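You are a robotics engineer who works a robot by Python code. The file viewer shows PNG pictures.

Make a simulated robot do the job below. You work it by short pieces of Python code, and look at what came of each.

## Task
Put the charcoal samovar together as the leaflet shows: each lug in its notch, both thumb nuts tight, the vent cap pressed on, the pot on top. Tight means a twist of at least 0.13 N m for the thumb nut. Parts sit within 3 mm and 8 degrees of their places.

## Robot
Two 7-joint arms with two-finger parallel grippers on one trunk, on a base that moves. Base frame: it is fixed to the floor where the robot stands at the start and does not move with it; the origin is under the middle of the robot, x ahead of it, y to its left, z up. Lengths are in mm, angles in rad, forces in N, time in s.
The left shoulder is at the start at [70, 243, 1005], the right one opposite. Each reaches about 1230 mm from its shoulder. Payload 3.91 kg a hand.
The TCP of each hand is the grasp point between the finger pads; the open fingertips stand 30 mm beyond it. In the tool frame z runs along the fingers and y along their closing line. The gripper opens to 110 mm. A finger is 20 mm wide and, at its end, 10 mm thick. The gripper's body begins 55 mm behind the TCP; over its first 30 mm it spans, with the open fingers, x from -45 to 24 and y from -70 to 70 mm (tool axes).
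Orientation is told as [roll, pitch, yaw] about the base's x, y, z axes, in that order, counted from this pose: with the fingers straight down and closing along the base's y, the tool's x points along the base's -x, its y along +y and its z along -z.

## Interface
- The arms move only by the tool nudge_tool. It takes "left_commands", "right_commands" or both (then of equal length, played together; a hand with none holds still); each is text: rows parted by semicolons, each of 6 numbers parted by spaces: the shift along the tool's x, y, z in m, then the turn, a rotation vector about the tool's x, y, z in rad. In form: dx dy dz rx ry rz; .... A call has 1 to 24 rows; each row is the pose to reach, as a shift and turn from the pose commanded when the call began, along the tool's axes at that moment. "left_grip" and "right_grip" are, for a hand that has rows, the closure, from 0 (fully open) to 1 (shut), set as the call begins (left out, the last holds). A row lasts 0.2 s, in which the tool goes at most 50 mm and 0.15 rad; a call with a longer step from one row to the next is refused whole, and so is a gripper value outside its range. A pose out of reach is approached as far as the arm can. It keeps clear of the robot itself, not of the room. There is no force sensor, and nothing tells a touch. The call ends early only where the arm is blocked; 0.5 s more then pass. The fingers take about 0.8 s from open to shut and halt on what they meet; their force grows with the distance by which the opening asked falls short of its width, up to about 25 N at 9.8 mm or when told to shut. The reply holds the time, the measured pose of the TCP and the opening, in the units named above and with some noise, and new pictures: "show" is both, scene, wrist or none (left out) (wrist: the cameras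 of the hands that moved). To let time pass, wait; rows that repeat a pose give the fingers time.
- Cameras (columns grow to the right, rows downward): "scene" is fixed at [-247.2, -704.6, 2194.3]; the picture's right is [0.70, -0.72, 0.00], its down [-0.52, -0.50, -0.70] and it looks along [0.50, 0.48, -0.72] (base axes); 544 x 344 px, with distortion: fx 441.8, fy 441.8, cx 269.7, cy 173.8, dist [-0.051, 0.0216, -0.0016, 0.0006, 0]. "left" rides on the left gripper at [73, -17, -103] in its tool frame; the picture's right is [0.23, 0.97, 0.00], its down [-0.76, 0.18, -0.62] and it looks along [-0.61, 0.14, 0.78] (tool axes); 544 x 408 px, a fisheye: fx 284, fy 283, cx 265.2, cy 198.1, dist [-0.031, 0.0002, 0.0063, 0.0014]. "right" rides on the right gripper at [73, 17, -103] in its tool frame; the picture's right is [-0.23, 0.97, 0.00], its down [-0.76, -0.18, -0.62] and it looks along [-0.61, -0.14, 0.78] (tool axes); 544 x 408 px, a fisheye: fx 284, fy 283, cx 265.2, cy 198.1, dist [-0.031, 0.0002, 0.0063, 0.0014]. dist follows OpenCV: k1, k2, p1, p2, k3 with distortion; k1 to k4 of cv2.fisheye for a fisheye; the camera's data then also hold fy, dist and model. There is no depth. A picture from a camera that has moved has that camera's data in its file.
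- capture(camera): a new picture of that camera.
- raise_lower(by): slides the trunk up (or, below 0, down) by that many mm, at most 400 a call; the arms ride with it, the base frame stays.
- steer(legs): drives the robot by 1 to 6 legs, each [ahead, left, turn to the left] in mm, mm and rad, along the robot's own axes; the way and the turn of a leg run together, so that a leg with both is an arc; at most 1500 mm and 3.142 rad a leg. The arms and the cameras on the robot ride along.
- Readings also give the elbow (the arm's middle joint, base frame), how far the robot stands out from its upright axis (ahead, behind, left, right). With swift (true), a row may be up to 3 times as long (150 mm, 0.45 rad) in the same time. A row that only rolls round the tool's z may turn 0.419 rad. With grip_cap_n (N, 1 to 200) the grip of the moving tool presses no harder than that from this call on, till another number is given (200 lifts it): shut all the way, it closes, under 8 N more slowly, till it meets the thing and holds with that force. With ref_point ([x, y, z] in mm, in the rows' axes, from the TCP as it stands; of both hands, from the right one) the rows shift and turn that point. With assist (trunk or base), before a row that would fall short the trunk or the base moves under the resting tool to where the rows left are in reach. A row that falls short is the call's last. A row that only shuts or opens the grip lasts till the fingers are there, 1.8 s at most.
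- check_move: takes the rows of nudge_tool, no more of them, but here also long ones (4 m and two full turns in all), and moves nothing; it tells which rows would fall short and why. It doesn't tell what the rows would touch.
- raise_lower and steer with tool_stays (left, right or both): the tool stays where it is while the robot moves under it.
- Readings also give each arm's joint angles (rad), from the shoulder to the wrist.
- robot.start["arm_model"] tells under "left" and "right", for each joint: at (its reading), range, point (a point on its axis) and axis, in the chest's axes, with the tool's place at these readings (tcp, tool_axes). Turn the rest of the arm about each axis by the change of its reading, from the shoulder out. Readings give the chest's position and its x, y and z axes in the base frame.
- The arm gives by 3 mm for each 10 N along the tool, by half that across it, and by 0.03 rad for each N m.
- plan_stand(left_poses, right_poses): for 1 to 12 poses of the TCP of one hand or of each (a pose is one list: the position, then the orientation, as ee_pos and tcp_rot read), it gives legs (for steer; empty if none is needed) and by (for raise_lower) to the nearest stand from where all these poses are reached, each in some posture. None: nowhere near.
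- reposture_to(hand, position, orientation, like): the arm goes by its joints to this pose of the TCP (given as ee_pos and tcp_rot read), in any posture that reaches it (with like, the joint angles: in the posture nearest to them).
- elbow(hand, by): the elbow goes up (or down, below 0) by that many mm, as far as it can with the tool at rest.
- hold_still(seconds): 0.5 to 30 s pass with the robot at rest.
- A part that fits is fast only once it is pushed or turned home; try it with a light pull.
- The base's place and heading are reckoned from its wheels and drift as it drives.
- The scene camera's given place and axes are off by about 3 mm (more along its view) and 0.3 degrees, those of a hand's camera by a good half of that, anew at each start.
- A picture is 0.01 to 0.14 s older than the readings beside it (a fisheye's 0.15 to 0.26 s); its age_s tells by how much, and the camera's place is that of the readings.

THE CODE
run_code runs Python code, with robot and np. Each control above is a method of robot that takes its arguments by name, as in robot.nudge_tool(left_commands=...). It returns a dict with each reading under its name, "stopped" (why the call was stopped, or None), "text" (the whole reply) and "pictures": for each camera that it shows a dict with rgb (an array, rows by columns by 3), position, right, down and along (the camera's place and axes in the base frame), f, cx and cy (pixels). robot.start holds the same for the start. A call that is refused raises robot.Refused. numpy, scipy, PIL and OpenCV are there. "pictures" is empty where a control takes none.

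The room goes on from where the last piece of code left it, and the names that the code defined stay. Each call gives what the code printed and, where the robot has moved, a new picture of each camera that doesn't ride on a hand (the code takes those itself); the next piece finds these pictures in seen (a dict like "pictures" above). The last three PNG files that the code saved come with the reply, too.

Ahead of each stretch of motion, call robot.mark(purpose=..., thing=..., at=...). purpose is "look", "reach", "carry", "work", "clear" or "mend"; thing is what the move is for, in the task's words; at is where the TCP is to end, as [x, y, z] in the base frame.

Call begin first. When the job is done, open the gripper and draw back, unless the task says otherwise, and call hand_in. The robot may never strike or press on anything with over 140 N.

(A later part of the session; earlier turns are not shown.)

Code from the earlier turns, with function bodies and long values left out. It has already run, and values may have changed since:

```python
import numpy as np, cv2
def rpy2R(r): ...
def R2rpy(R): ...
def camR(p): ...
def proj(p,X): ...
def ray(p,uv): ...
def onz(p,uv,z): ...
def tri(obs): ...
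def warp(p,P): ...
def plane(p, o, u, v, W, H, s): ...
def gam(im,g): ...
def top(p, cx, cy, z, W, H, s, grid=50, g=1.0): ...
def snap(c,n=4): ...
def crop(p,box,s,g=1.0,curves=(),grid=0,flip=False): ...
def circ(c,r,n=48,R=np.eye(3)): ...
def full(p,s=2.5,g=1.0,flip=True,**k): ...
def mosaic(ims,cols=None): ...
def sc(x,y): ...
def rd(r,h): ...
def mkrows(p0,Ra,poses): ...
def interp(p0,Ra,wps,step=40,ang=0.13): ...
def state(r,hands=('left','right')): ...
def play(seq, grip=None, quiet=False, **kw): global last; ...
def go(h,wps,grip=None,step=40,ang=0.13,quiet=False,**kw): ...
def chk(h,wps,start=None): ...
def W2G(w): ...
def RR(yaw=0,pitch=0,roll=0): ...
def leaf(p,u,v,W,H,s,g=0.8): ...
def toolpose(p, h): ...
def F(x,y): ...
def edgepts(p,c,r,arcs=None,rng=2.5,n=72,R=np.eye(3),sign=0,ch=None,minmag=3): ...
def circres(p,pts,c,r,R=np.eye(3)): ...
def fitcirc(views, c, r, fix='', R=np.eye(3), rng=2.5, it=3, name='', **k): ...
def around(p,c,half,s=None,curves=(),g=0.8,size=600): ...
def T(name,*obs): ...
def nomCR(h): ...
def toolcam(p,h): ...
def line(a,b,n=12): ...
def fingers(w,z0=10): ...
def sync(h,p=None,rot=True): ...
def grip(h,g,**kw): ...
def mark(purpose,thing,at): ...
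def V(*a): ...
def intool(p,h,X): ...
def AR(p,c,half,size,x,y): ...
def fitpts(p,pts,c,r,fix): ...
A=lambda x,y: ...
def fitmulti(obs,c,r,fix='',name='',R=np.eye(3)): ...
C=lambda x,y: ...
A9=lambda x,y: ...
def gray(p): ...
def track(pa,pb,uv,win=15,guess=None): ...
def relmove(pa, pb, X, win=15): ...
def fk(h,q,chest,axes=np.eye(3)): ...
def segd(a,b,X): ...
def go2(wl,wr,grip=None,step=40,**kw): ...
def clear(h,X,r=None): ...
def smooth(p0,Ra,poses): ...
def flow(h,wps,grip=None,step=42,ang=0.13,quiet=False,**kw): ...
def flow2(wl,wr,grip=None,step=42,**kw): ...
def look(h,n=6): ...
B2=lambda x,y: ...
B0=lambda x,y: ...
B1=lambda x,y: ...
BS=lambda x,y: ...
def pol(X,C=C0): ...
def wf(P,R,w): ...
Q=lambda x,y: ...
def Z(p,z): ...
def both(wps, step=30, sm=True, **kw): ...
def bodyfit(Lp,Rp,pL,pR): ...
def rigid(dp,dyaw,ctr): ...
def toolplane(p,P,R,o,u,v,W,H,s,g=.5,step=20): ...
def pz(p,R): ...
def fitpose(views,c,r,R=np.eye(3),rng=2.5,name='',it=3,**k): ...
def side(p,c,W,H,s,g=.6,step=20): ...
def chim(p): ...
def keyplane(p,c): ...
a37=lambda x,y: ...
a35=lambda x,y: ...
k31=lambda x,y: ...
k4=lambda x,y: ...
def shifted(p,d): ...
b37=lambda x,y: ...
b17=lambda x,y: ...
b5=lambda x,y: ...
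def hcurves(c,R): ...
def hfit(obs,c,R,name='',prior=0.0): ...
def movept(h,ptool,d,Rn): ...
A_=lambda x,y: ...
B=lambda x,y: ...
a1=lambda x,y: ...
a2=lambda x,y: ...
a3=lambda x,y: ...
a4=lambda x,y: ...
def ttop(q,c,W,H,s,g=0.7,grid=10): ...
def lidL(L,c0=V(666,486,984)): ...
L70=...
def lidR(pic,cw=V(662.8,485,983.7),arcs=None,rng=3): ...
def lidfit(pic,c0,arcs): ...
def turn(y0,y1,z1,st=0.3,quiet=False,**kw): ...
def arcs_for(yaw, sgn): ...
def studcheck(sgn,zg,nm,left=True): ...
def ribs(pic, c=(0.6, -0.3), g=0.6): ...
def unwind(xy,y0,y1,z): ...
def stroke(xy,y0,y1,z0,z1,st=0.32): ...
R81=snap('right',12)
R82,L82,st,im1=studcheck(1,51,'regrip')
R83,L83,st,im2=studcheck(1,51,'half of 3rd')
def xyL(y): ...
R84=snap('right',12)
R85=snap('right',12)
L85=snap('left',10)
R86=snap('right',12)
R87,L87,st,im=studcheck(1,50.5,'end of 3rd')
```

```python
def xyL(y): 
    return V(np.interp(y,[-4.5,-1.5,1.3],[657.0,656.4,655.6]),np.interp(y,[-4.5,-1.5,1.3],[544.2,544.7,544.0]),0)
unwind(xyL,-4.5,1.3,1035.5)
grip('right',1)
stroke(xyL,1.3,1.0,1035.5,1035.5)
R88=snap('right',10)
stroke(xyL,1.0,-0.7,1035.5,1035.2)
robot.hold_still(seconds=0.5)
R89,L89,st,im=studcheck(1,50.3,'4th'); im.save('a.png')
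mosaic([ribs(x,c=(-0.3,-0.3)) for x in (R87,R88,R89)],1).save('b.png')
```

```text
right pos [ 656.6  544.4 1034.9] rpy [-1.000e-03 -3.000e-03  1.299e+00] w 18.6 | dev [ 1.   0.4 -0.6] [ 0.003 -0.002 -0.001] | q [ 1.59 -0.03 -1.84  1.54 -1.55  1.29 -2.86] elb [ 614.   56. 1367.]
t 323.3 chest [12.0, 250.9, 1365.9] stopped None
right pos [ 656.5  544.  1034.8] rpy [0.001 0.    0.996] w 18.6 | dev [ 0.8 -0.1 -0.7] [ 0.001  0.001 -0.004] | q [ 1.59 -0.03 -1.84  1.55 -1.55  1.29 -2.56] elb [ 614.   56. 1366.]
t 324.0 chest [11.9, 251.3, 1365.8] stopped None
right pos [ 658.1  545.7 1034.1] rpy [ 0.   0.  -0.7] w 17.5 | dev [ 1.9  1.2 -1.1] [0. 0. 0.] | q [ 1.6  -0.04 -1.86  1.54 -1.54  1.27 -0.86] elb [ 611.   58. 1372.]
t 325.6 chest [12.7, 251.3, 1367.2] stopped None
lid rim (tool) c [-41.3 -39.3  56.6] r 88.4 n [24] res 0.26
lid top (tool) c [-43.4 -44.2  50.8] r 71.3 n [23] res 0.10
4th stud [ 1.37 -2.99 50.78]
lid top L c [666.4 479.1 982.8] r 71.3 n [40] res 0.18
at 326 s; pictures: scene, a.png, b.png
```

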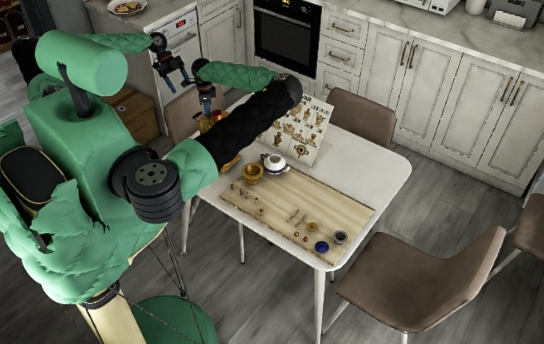

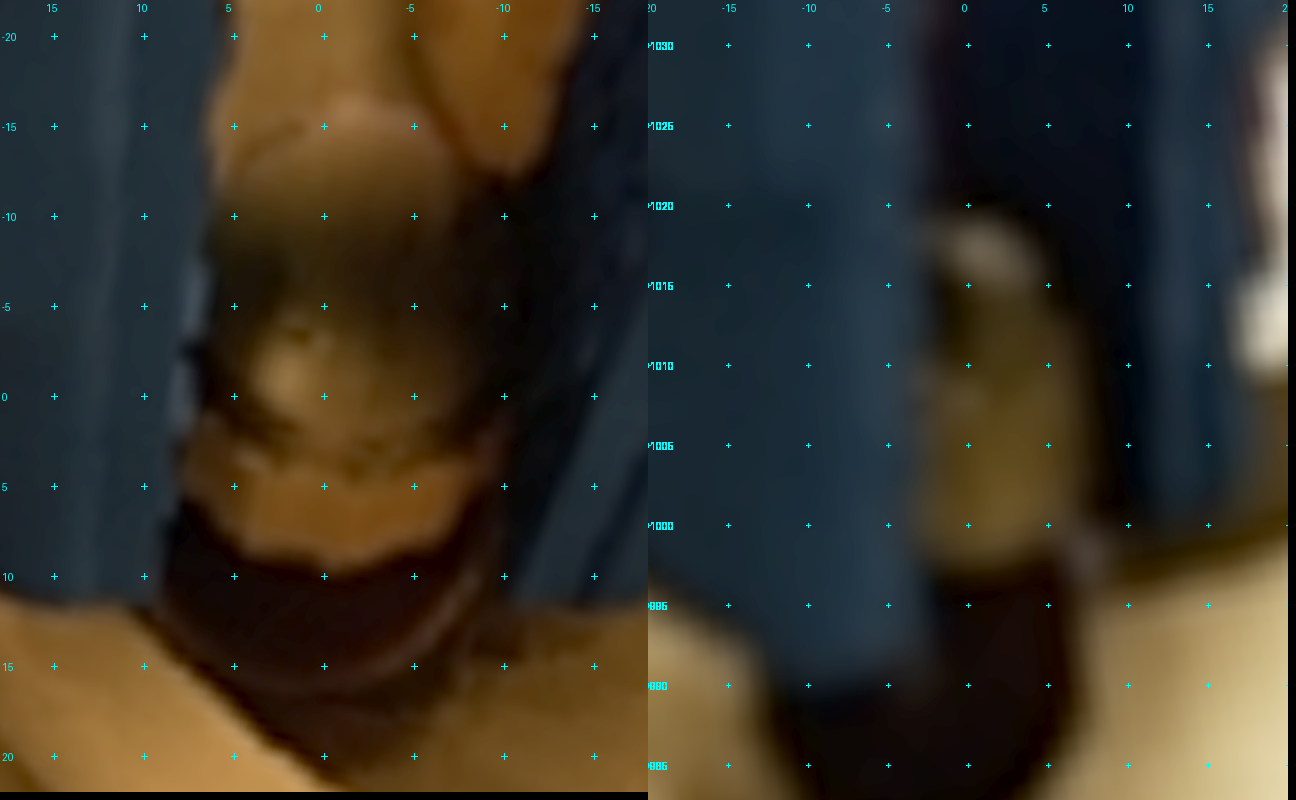

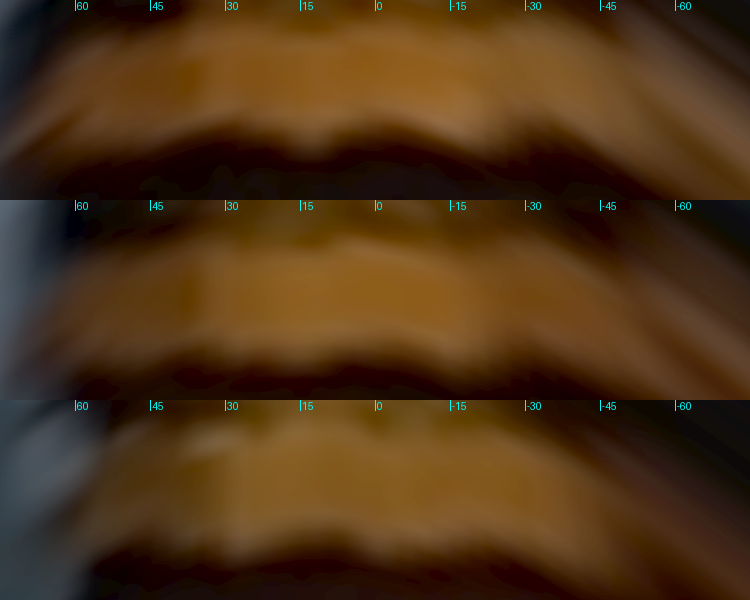

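```python
stroke(xyL,-0.7,-0.9,1035.2,1035.2,st=0.1)
robot.hold_still(seconds=0.5)
R90=snap('right',12); L90=snap('left',10)
mosaic([ribs(x,c=(-0.3,-0.3)) for x in (R88,R89,R90)],1).save('b.png')
mosaic([ttop(toolcam(x,'right'),V(0,0,28),30,36,20,grid=5,g=0.6) for x in (R88,R89,R90)]).save('c.png')
mosaic([around(L,V(663,500,930),100,size=750,g=0.8) for L in (L70,L90)]).save('a.png')
```

```text
right pos [ 658.3  546.1 1034. ] rpy [-0.001  0.    -0.896] w 17.5 | dev [ 2.1  1.5 -1.2] [-0.001  0.001  0.004] | q [ 1.6  -0.04 -1.86  1.54 -1.54  1.27 -0.67] elb [ 612.   60. 1375.]
t 326.9 chest [12.7, 251.2, 1367.2] stopped None
at 327 s; pictures: scene, b.png, c.png, a.png
```

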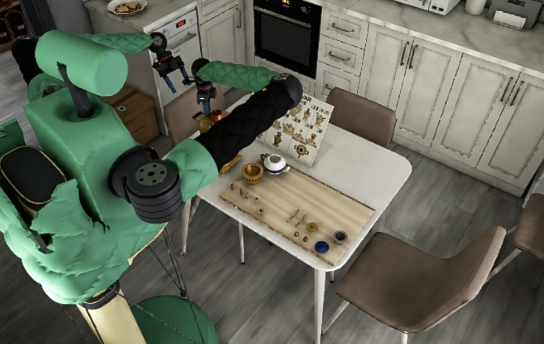

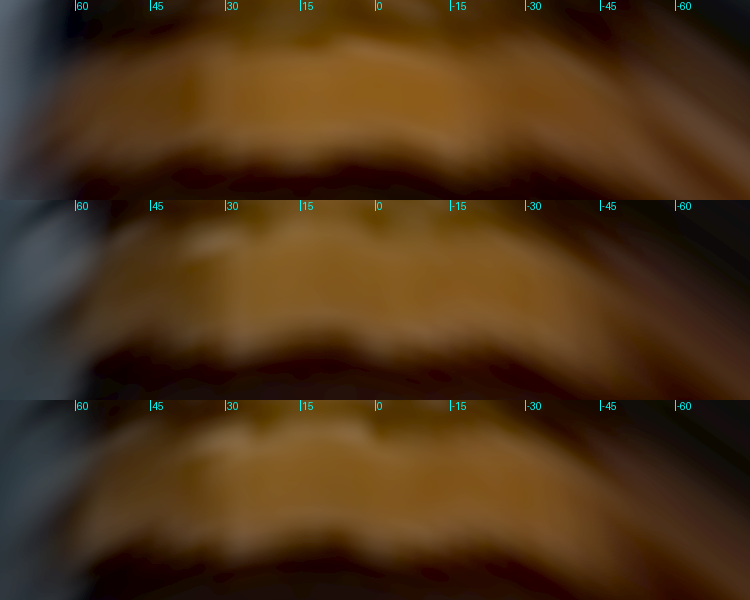

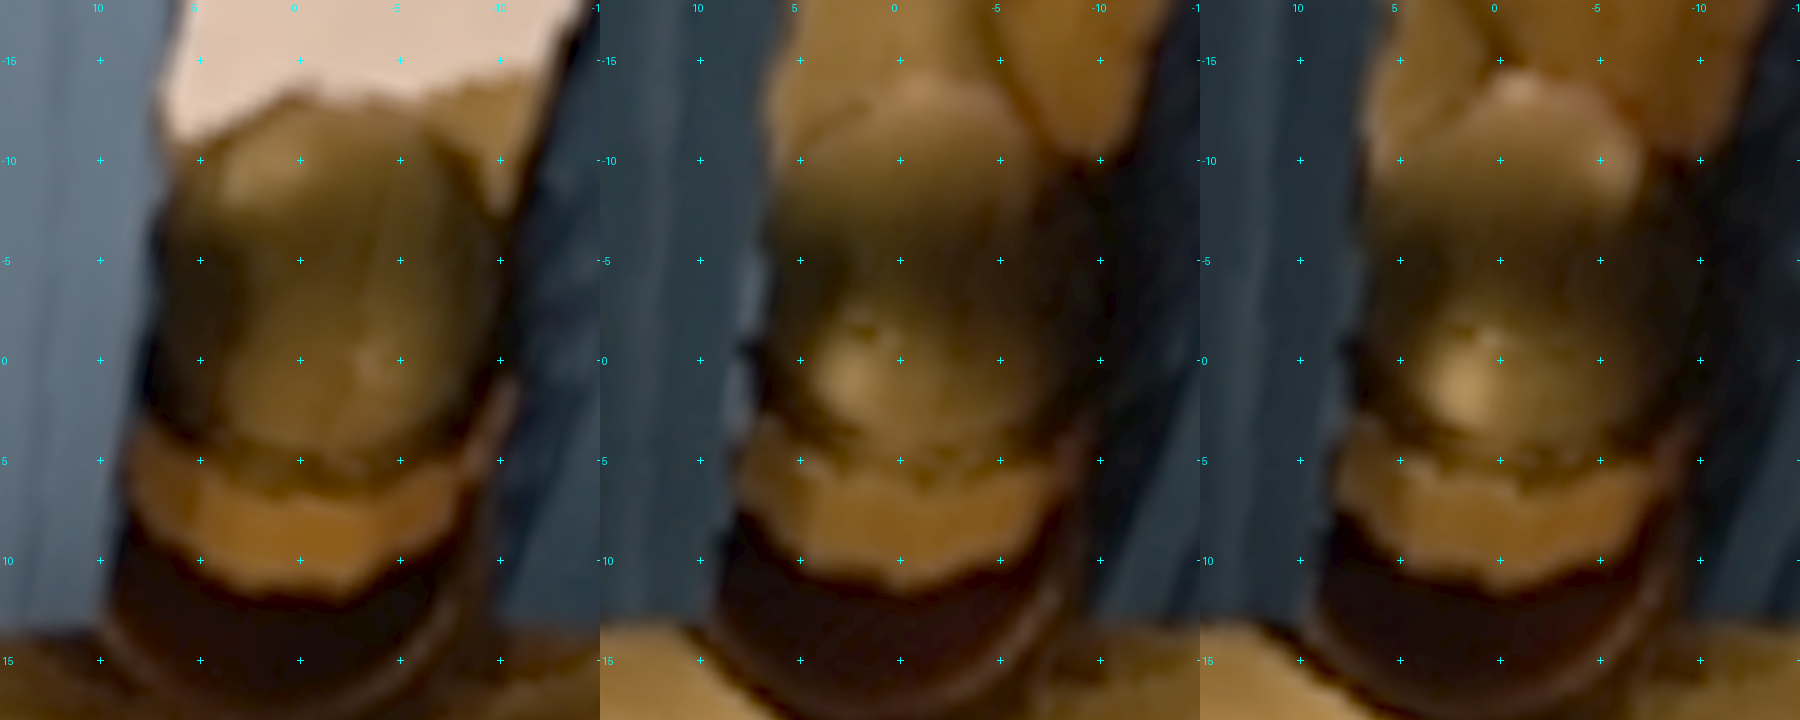

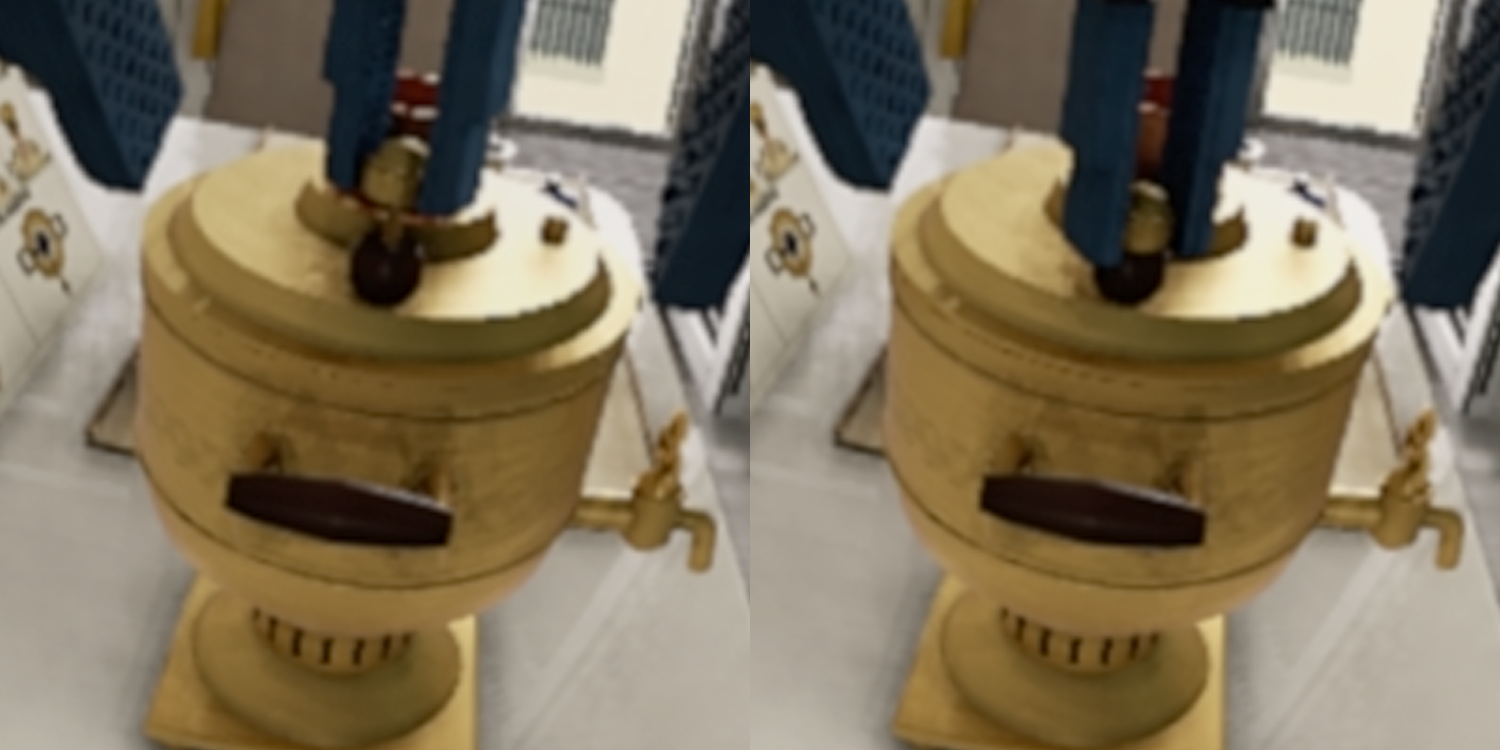

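```python
def xyL(y): 
    return V(np.interp(y,[-4.5,-1.5,1.3],[657.2,656.9,655.6]),np.interp(y,[-4.5,-1.5,1.3],[544.4,545.1,544.0]),0)
stroke(xyL,-0.9,-1.7,1035.2,1034.0,st=0.2)
robot.hold_still(seconds=0.5)
R91=snap('right',12); L91=snap('left',10)
mosaic([ribs(x,c=(-0.3,-0.3)) for x in (R89,R90,R91)],1).save('b.png')
R91,L91,st,im=studcheck(1,50.3,'4th'); im.save('a.png')
```

```text
right pos [ 658.4  545.2 1034.1] rpy [-2.000e-03  1.000e-03 -1.701e+00] w 17.5 | dev [1.5 0.1 0.1] [ 0.001  0.002 -0.001] | q [ 1.61 -0.04 -1.86  1.54 -1.53  1.27  0.13] elb [ 611.   58. 1376.]
t 328.6 chest [12.4, 251.0, 1367.2] stopped None
lid rim (tool) c [-60.1  16.8  68.9] r 88.4 n [10] res 0.60
lid top (tool) c [-57.5  11.8  46.8] r 71.3 n [9] res 0.08
4th stud [ 1.45 -3.62 46.77]
lid top L c [666.3 479.9 982.9] r 71.3 n [39] res 0.13
at 329 s; pictures: scene, b.png, a.png
```

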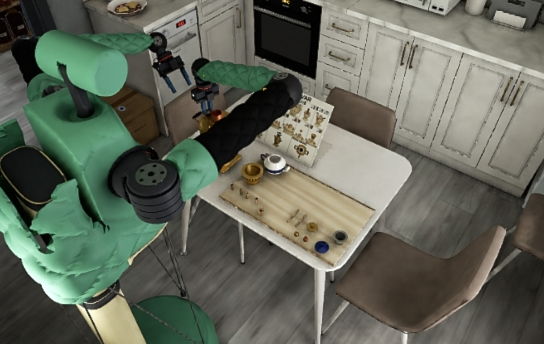

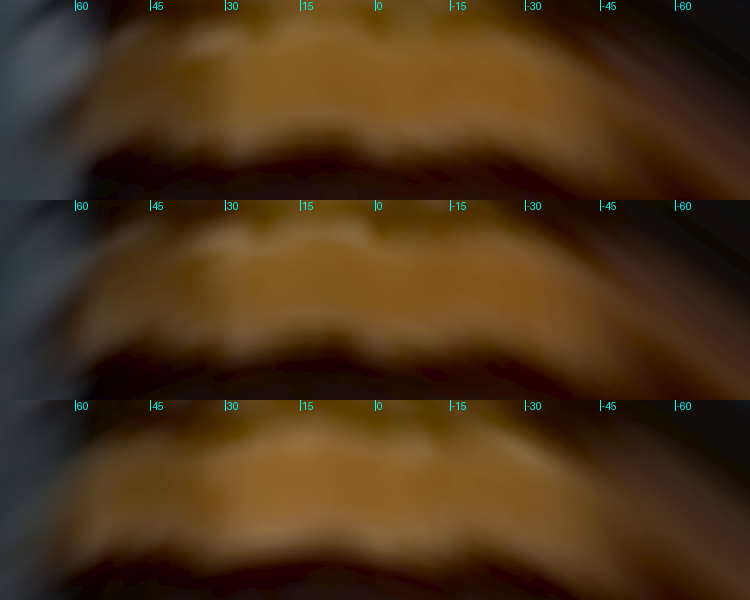

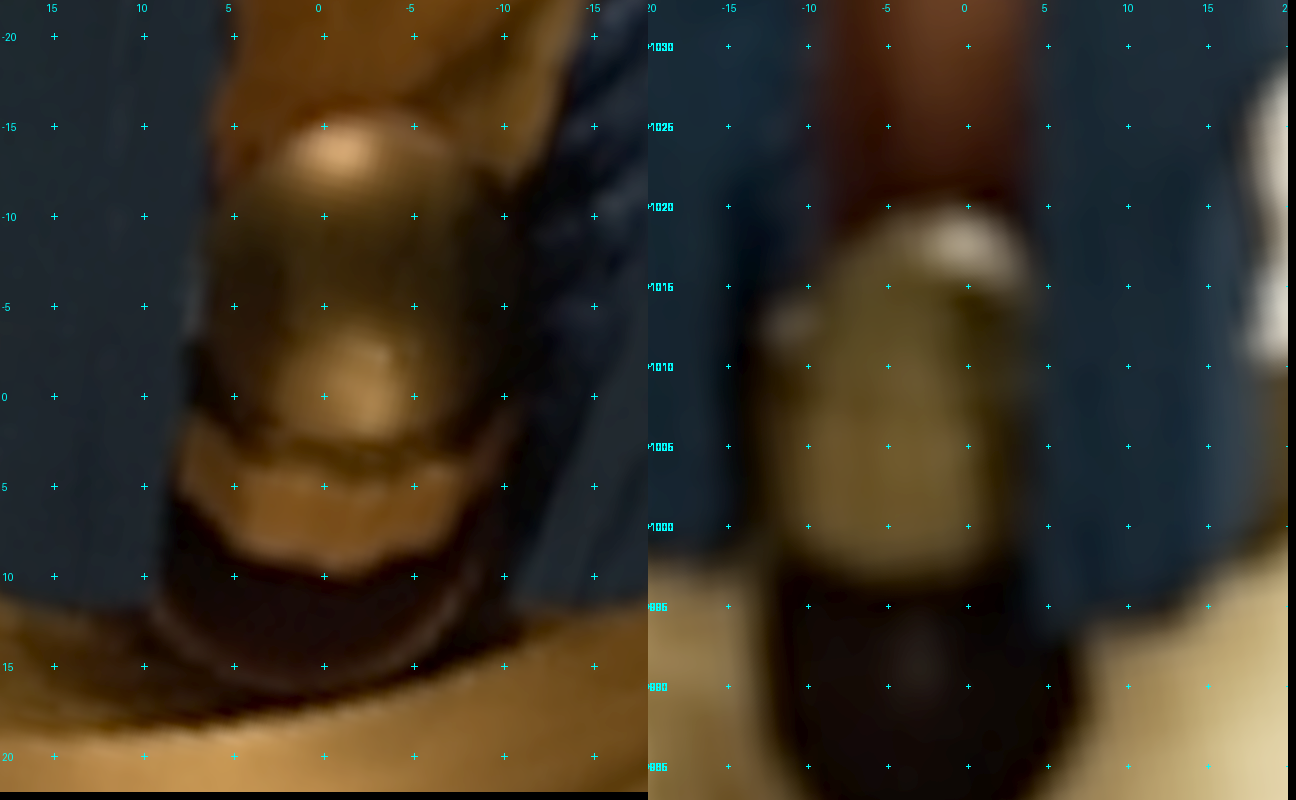

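```python
stroke(xyL,-1.7,-2.8,1034.0,1033.8,st=0.22)
r=robot.hold_still(seconds=0.5); state(r,['right'])
R92=snap('right',12); L92=snap('left',10)
mosaic([ribs(x,c=(-0.3,-0.3)) for x in (R90,R91,R92)],1).save('b.png')
mosaic([ttop(toolcam(x,'right'),V(0,0,28),30,36,20,grid=5,g=0.6) for x in (R90,R91,R92)]).save('c.png')
mosaic([around(L,V(663,500,930),100,size=750,g=0.8) for L in (L70,L92)]).save('a.png')
```

```text
right pos [ 658.   544.7 1033.9] rpy [-1.000e-03 -1.000e-03 -2.799e+00] w 17.5 | dev [ 1.  -0.1  0.1] [0.001 0.001 0.001] | q [ 1.62 -0.04 -1.88  1.54 -1.52  1.25  1.23] elb [ 609.   60. 1383.]
t 330.4 chest [12.7, 251.4, 1369.9] stopped None
right pos [ 658.   544.7 1033.9] rpy [-1.000e-03 -1.000e-03 -2.801e+00] w 17.5 | dev [ 1.  -0.1  0.1] [ 0.001  0.001 -0.001] | q [ 1.62 -0.04 -1.88  1.54 -1.52  1.25  1.23] elb [ 609.   60. 1383.]
t 330.9 chest [12.7, 251.4, 1369.9] stopped None
at 331 s; pictures: scene, b.png, c.png, a.png
```

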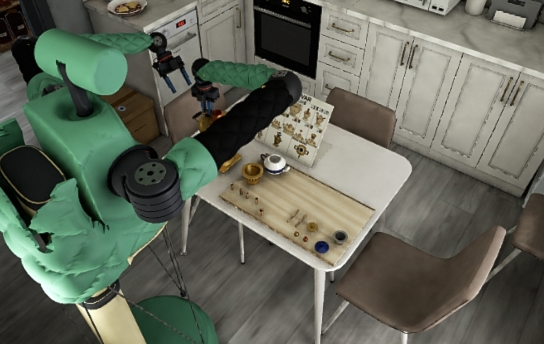

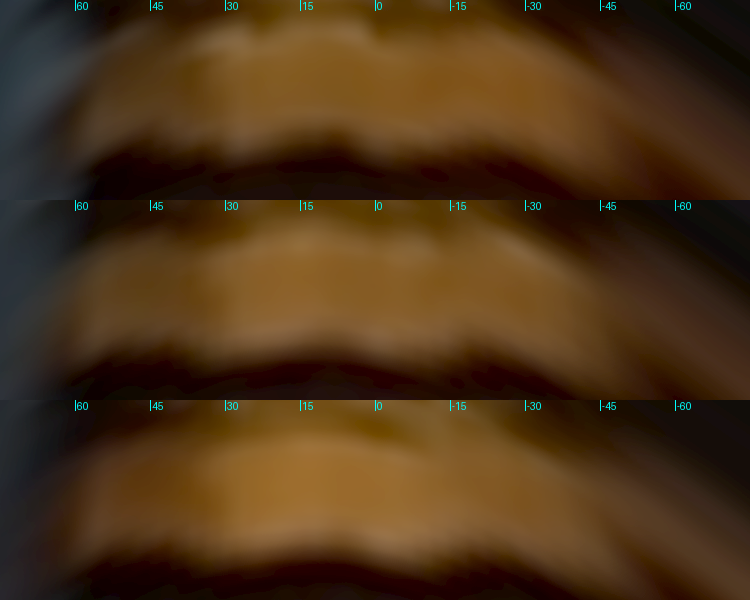

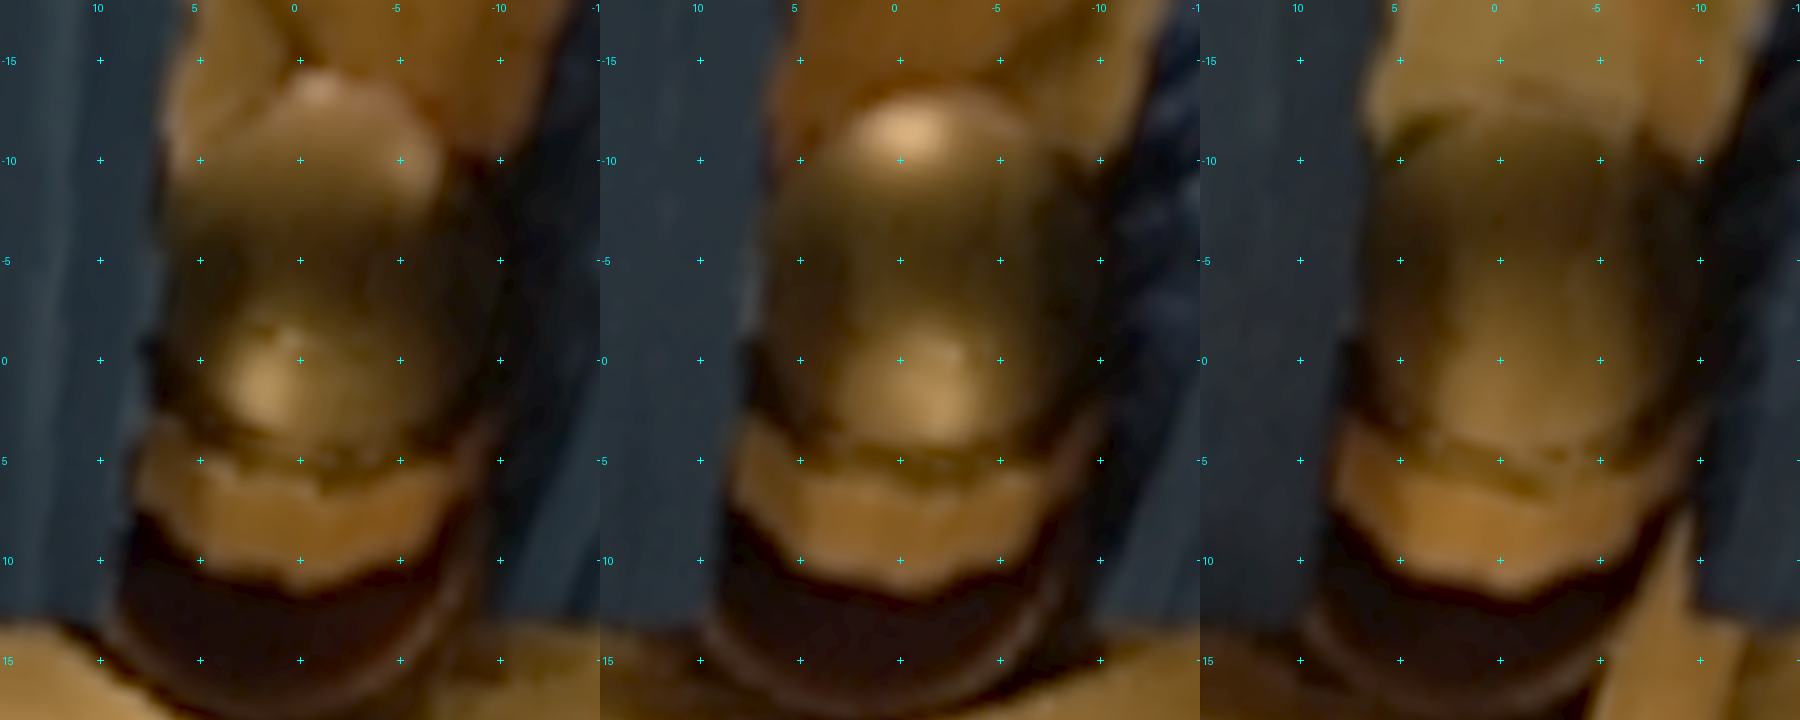

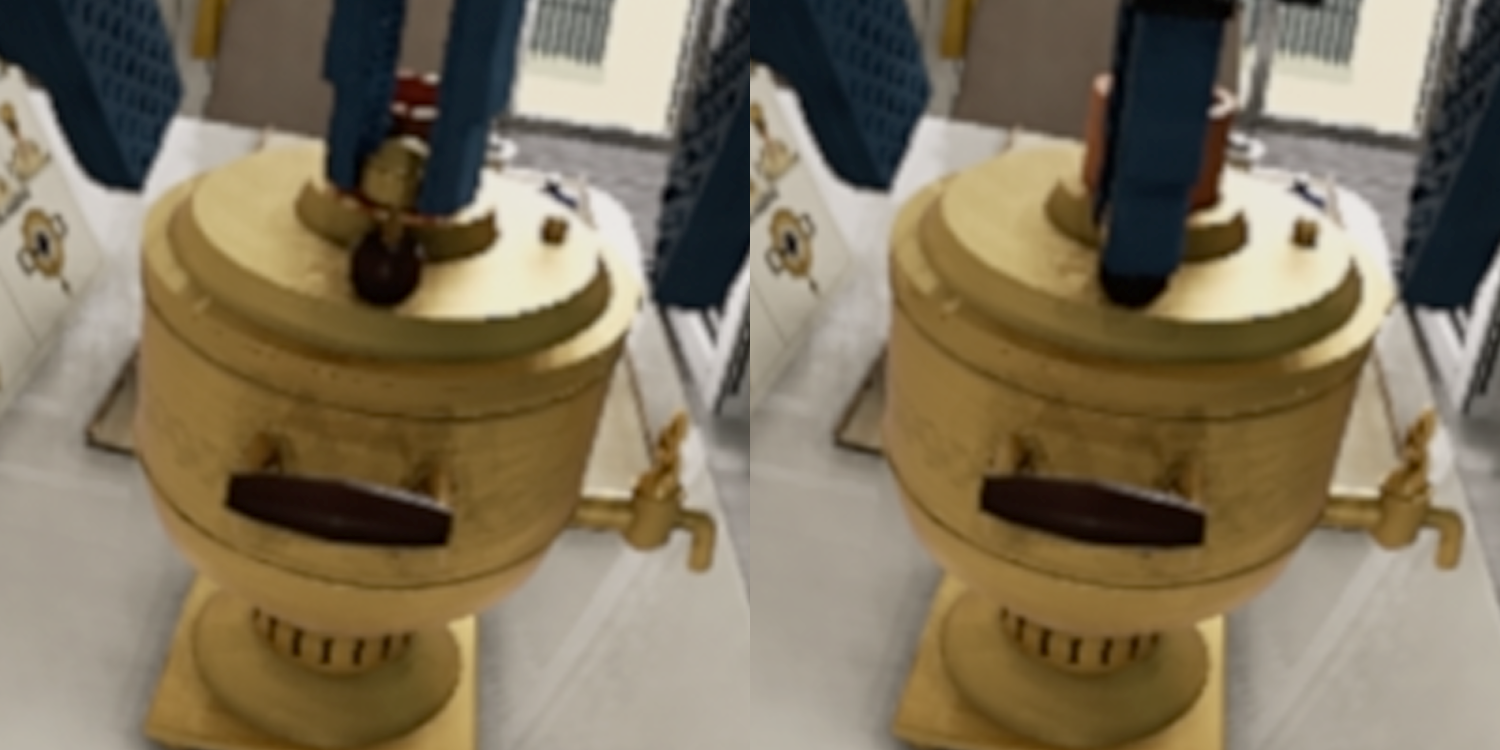

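```python
stroke(xyL,-2.8,-4.3,1033.8,1033.6,st=0.25)
r=robot.hold_still(seconds=0.5); state(r,['right'])
R93,L93,st,im=studcheck(1,49.5,'4th'); im.save('a.png')
mosaic([ribs(x,c=(-0.3,-0.3)) for x in (R91,R92,R93)],1).save('b.png')
mosaic([around(L,V(663,500,930),100,size=750,g=0.8) for L in (L70,L93)]).save('c.png')
```

```text
right pos [ 658.1  544.3 1033.6] rpy [0.004 0.002 1.982] w 17.5 | dev [ 0.9 -0.1  0. ] [-0.003  0.003 -0.001] | q [ 1.66 -0.05 -1.92  1.54 -1.47  1.22  2.73] elb [ 610.   70. 1402.]
t 332.4 chest [12.0, 249.8, 1359.8] stopped None
right pos [ 658.1  544.3 1033.6] rpy [0.004 0.002 1.98 ] w 17.5 | dev [ 0.9 -0.1  0. ] [-0.003  0.003 -0.003] | q [ 1.66 -0.05 -1.92  1.54 -1.47  1.22  2.73] elb [ 610.   70. 1402.]
t 332.9 chest [12.0, 249.8, 1359.8] stopped None
lid rim (tool) c [58.4 18.7 61.3] r 88.4 n [27] res 0.09
lid top (tool) c [58.3 18.7 49.3] r 71.3 n [27] res 0.10
4th stud [-0.15  1.51 49.28]
lid top L c [666.  480.3 982.8] r 71.3 n [39] res 0.13
at 333 s; pictures: scene, a.png, b.png, c.png
```

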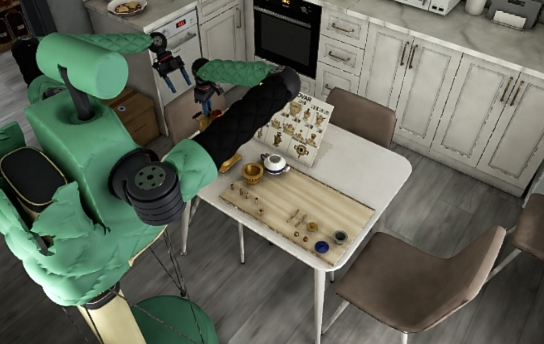

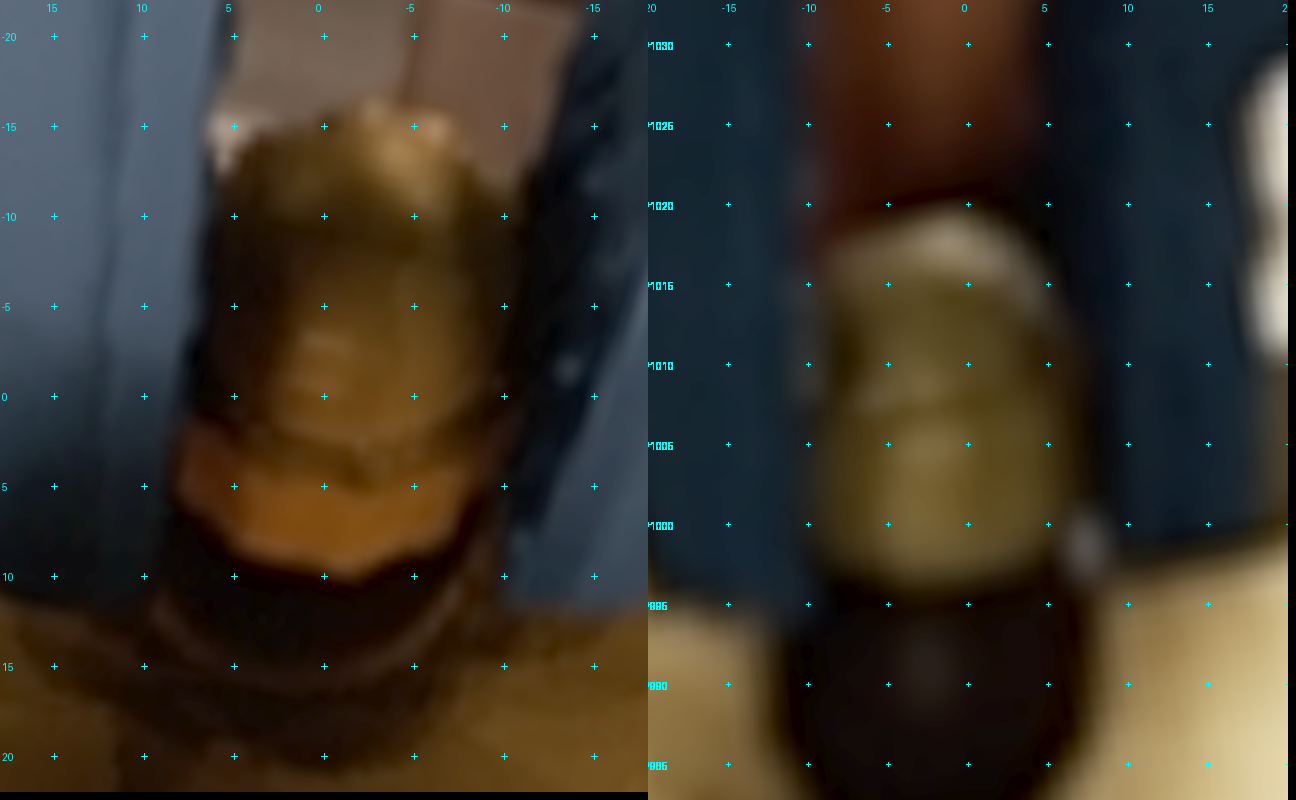

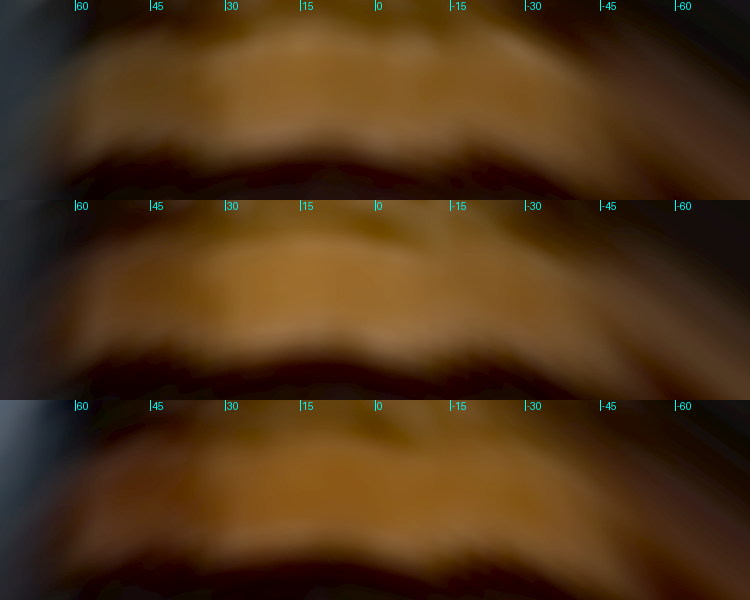

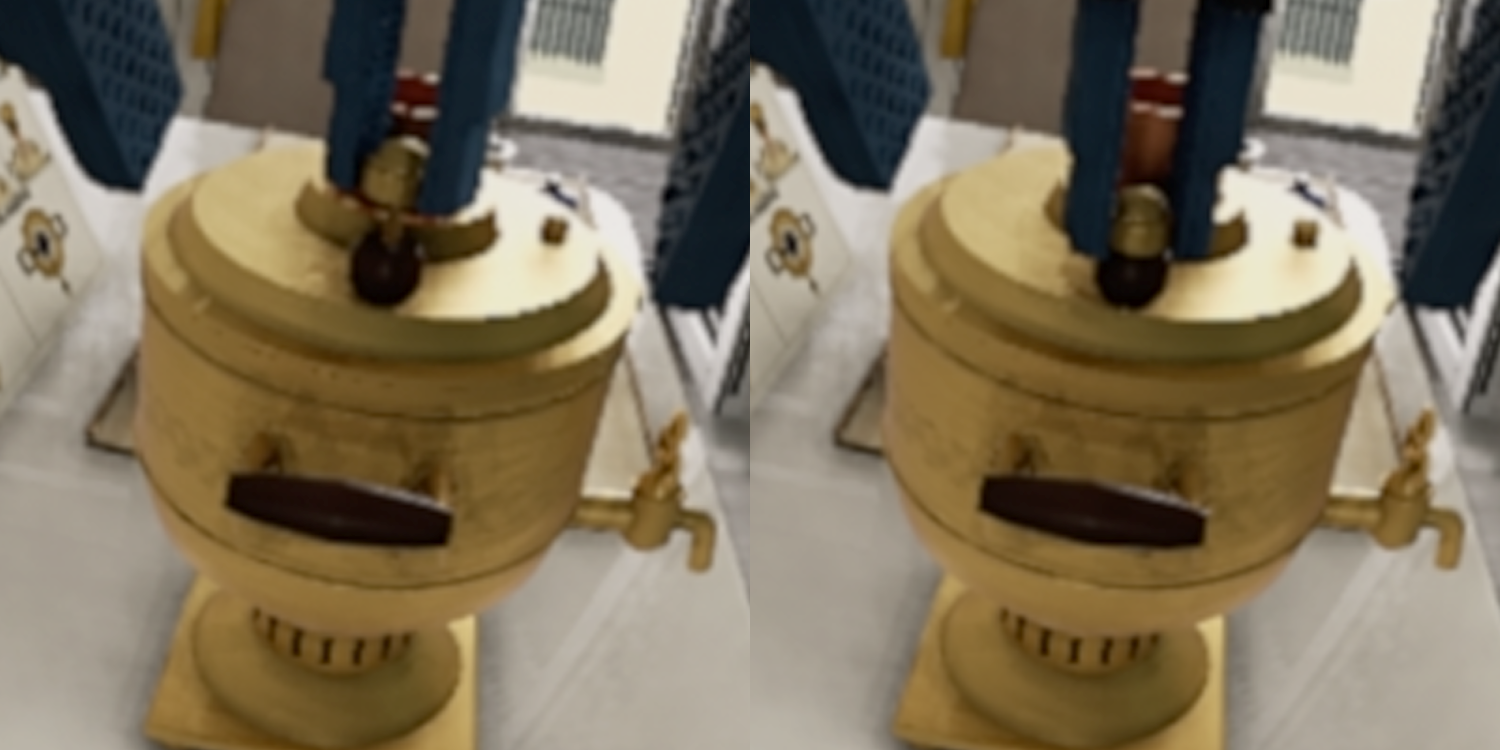

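```python
unwind(xyL,-4.3,1.3,1034.0)
grip('right',1)
stroke(xyL,1.3,1.0,1034,1034)
R94=snap('right',10)
stroke(xyL,1.0,-0.4,1034,1033.7,st=0.25)
r=robot.hold_still(seconds=0.5); state(r,['right'])
R95=snap('right',12); L95=snap('left',10)
mosaic([ribs(x,c=(-0.3,-0.3)) for x in (R93,R94,R95)],1).save('b.png')
mosaic([ttop(toolcam(x,'right'),V(0,0,28),30,36,20,grid=5,g=0.6) for x in (R93,R94,R95)]).save('c.png')
mosaic([around(L,V(663,500,930),100,size=750,g=0.8) for L in (L70,L95)]).save('a.png')
```

```text
right pos [ 655.7  544.5 1033.5] rpy [0.003 0.003 1.298] w 18.2 | dev [ 0.1  0.5 -0.5] [-0.002  0.004 -0.002] | q [ 1.59 -0.03 -1.83  1.55 -1.55  1.31 -2.86] elb [ 609.   57. 1357.]
t 337.6 chest [12.8, 249.2, 1356.5] stopped None
right pos [ 656.1  544.7 1033.2] rpy [ 3.000e-03 -1.000e-03  1.001e+00] w 18.1 | dev [ 0.4  0.6 -0.8] [0.002 0.002 0.001] | q [ 1.59 -0.03 -1.83  1.55 -1.55  1.31 -2.57] elb [ 613.   53. 1356.]
t 338.3 chest [12.6, 249.1, 1356.6] stopped None
right pos [ 657.7  545.3 1034.3] rpy [ 0.004 -0.002 -0.4  ] w 18.0 | dev [1.3 0.6 0.6] [ 0.003 -0.003  0.   ] | q [ 1.6  -0.03 -1.84  1.55 -1.54  1.29 -1.16] elb [ 613.   55. 1364.]
t 340.1 chest [13.5, 250.1, 1355.0] stopped None
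right pos [ 657.7  545.3 1034.3] rpy [ 0.005 -0.001 -0.4  ] w 18.0 | dev [1.3 0.6 0.6] [ 0.004 -0.003  0.   ] | q [ 1.6  -0.03 -1.84  1.55 -1.54  1.29 -1.16] elb [ 613.   55. 1364.]
t 340.6 chest [13.4, 250.1, 1355.0] stopped None
at 341 s; pictures: scene, b.png, c.png, a.png
```

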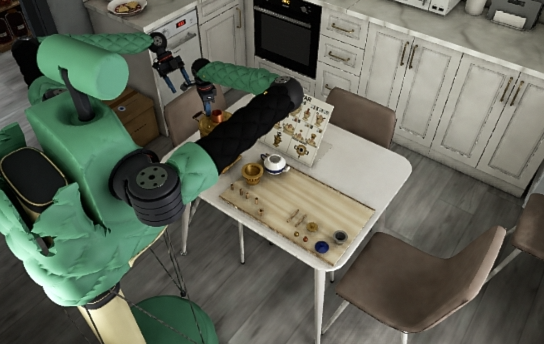

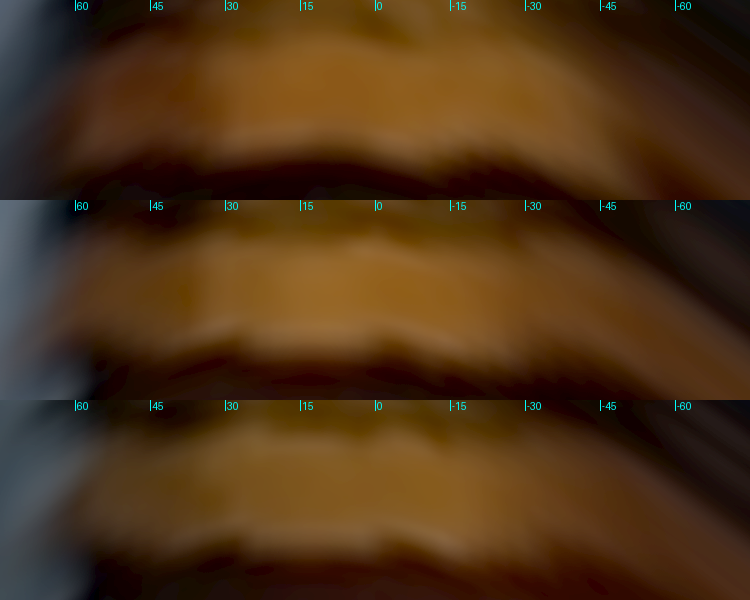

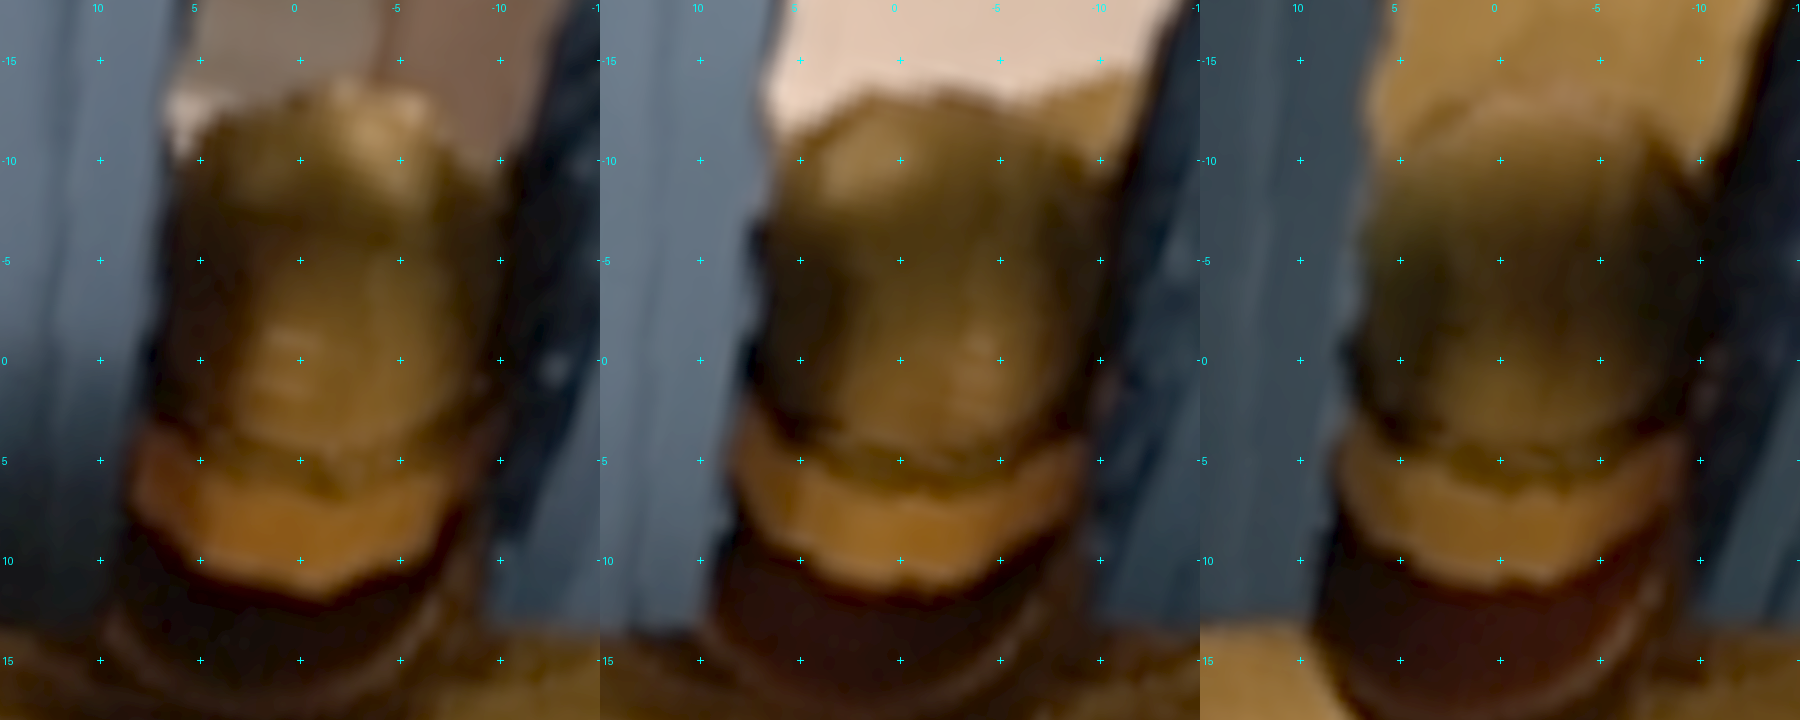

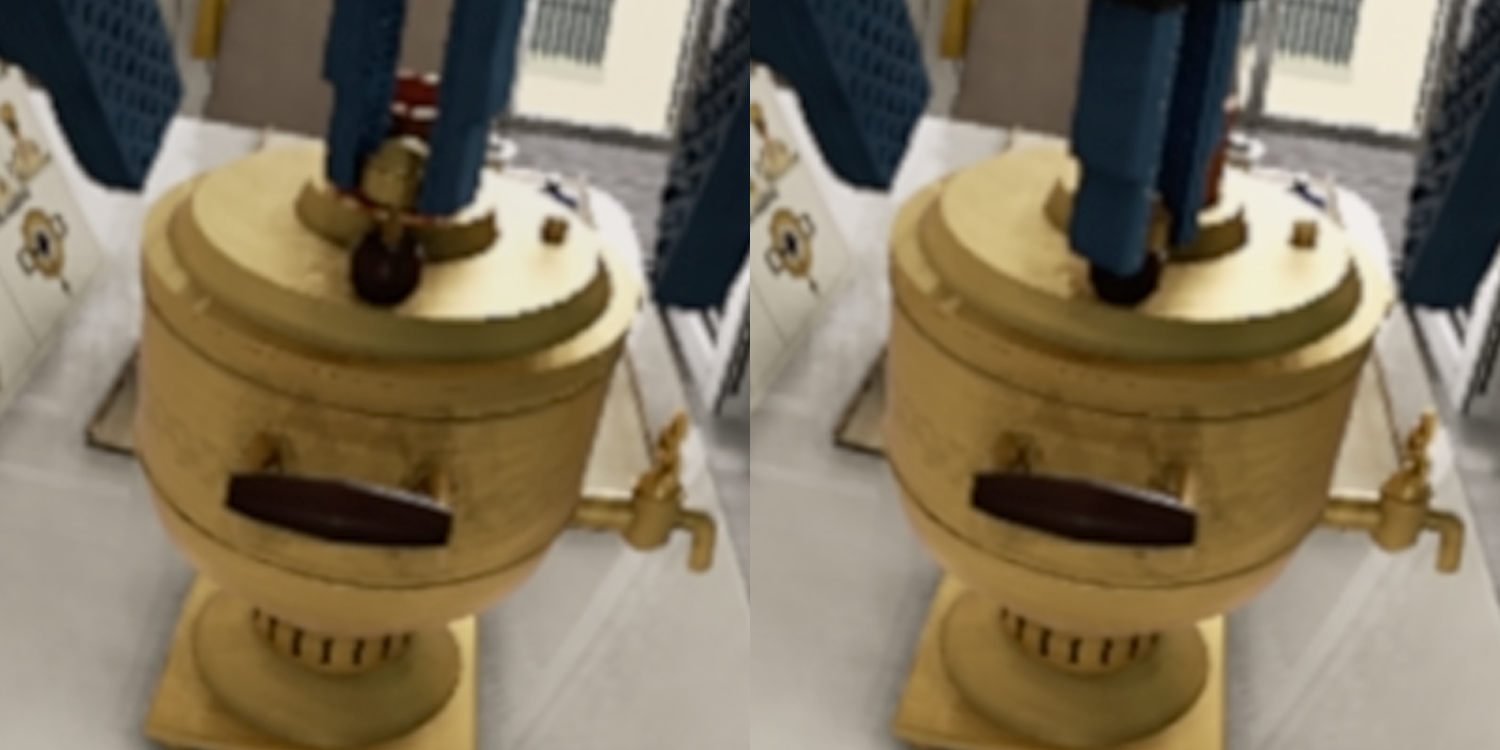

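```python
stroke(xyL,-0.4,-1.18,1033.7,1033.6,st=0.16)
r=robot.hold_still(seconds=0.5); state(r,['right'])
R96=snap('right',12); L96=snap('left',10)
mosaic([ribs(x,c=(-0.3,-0.3)) for x in (R94,R95,R96)],1).save('b.png')
mosaic([ttop(toolcam(x,'right'),V(0,0,28),30,36,20,grid=5,g=0.6) for x in (R94,R95,R96)]).save('c.png')
mosaic([around(L,V(663,500,930),100,size=750,g=0.8) for L in (L70,L96)]).save('a.png')
```

```text
right pos [ 658.   545.5 1034.5] rpy [ 6.000e-03 -1.000e-03 -1.173e+00] w 18.1 | dev [1.2 0.5 0.9] [ 0.001 -0.006  0.007] | q [ 1.61 -0.03 -1.84  1.55 -1.54  1.29 -0.39] elb [ 611.   55. 1365.]
t 341.9 chest [13.6, 250.2, 1355.0] stopped None
right pos [ 658.   545.5 1034.5] rpy [ 0.007 -0.002 -1.181] w 18.0 | dev [1.2 0.5 0.9] [ 0.001 -0.007 -0.001] | q [ 1.61 -0.03 -1.84  1.55 -1.54  1.29 -0.38] elb [ 611.   55. 1365.]
t 342.4 chest [13.6, 250.2, 1355.0] stopped None
at 342 s; pictures: scene, b.png, c.png, a.png
```

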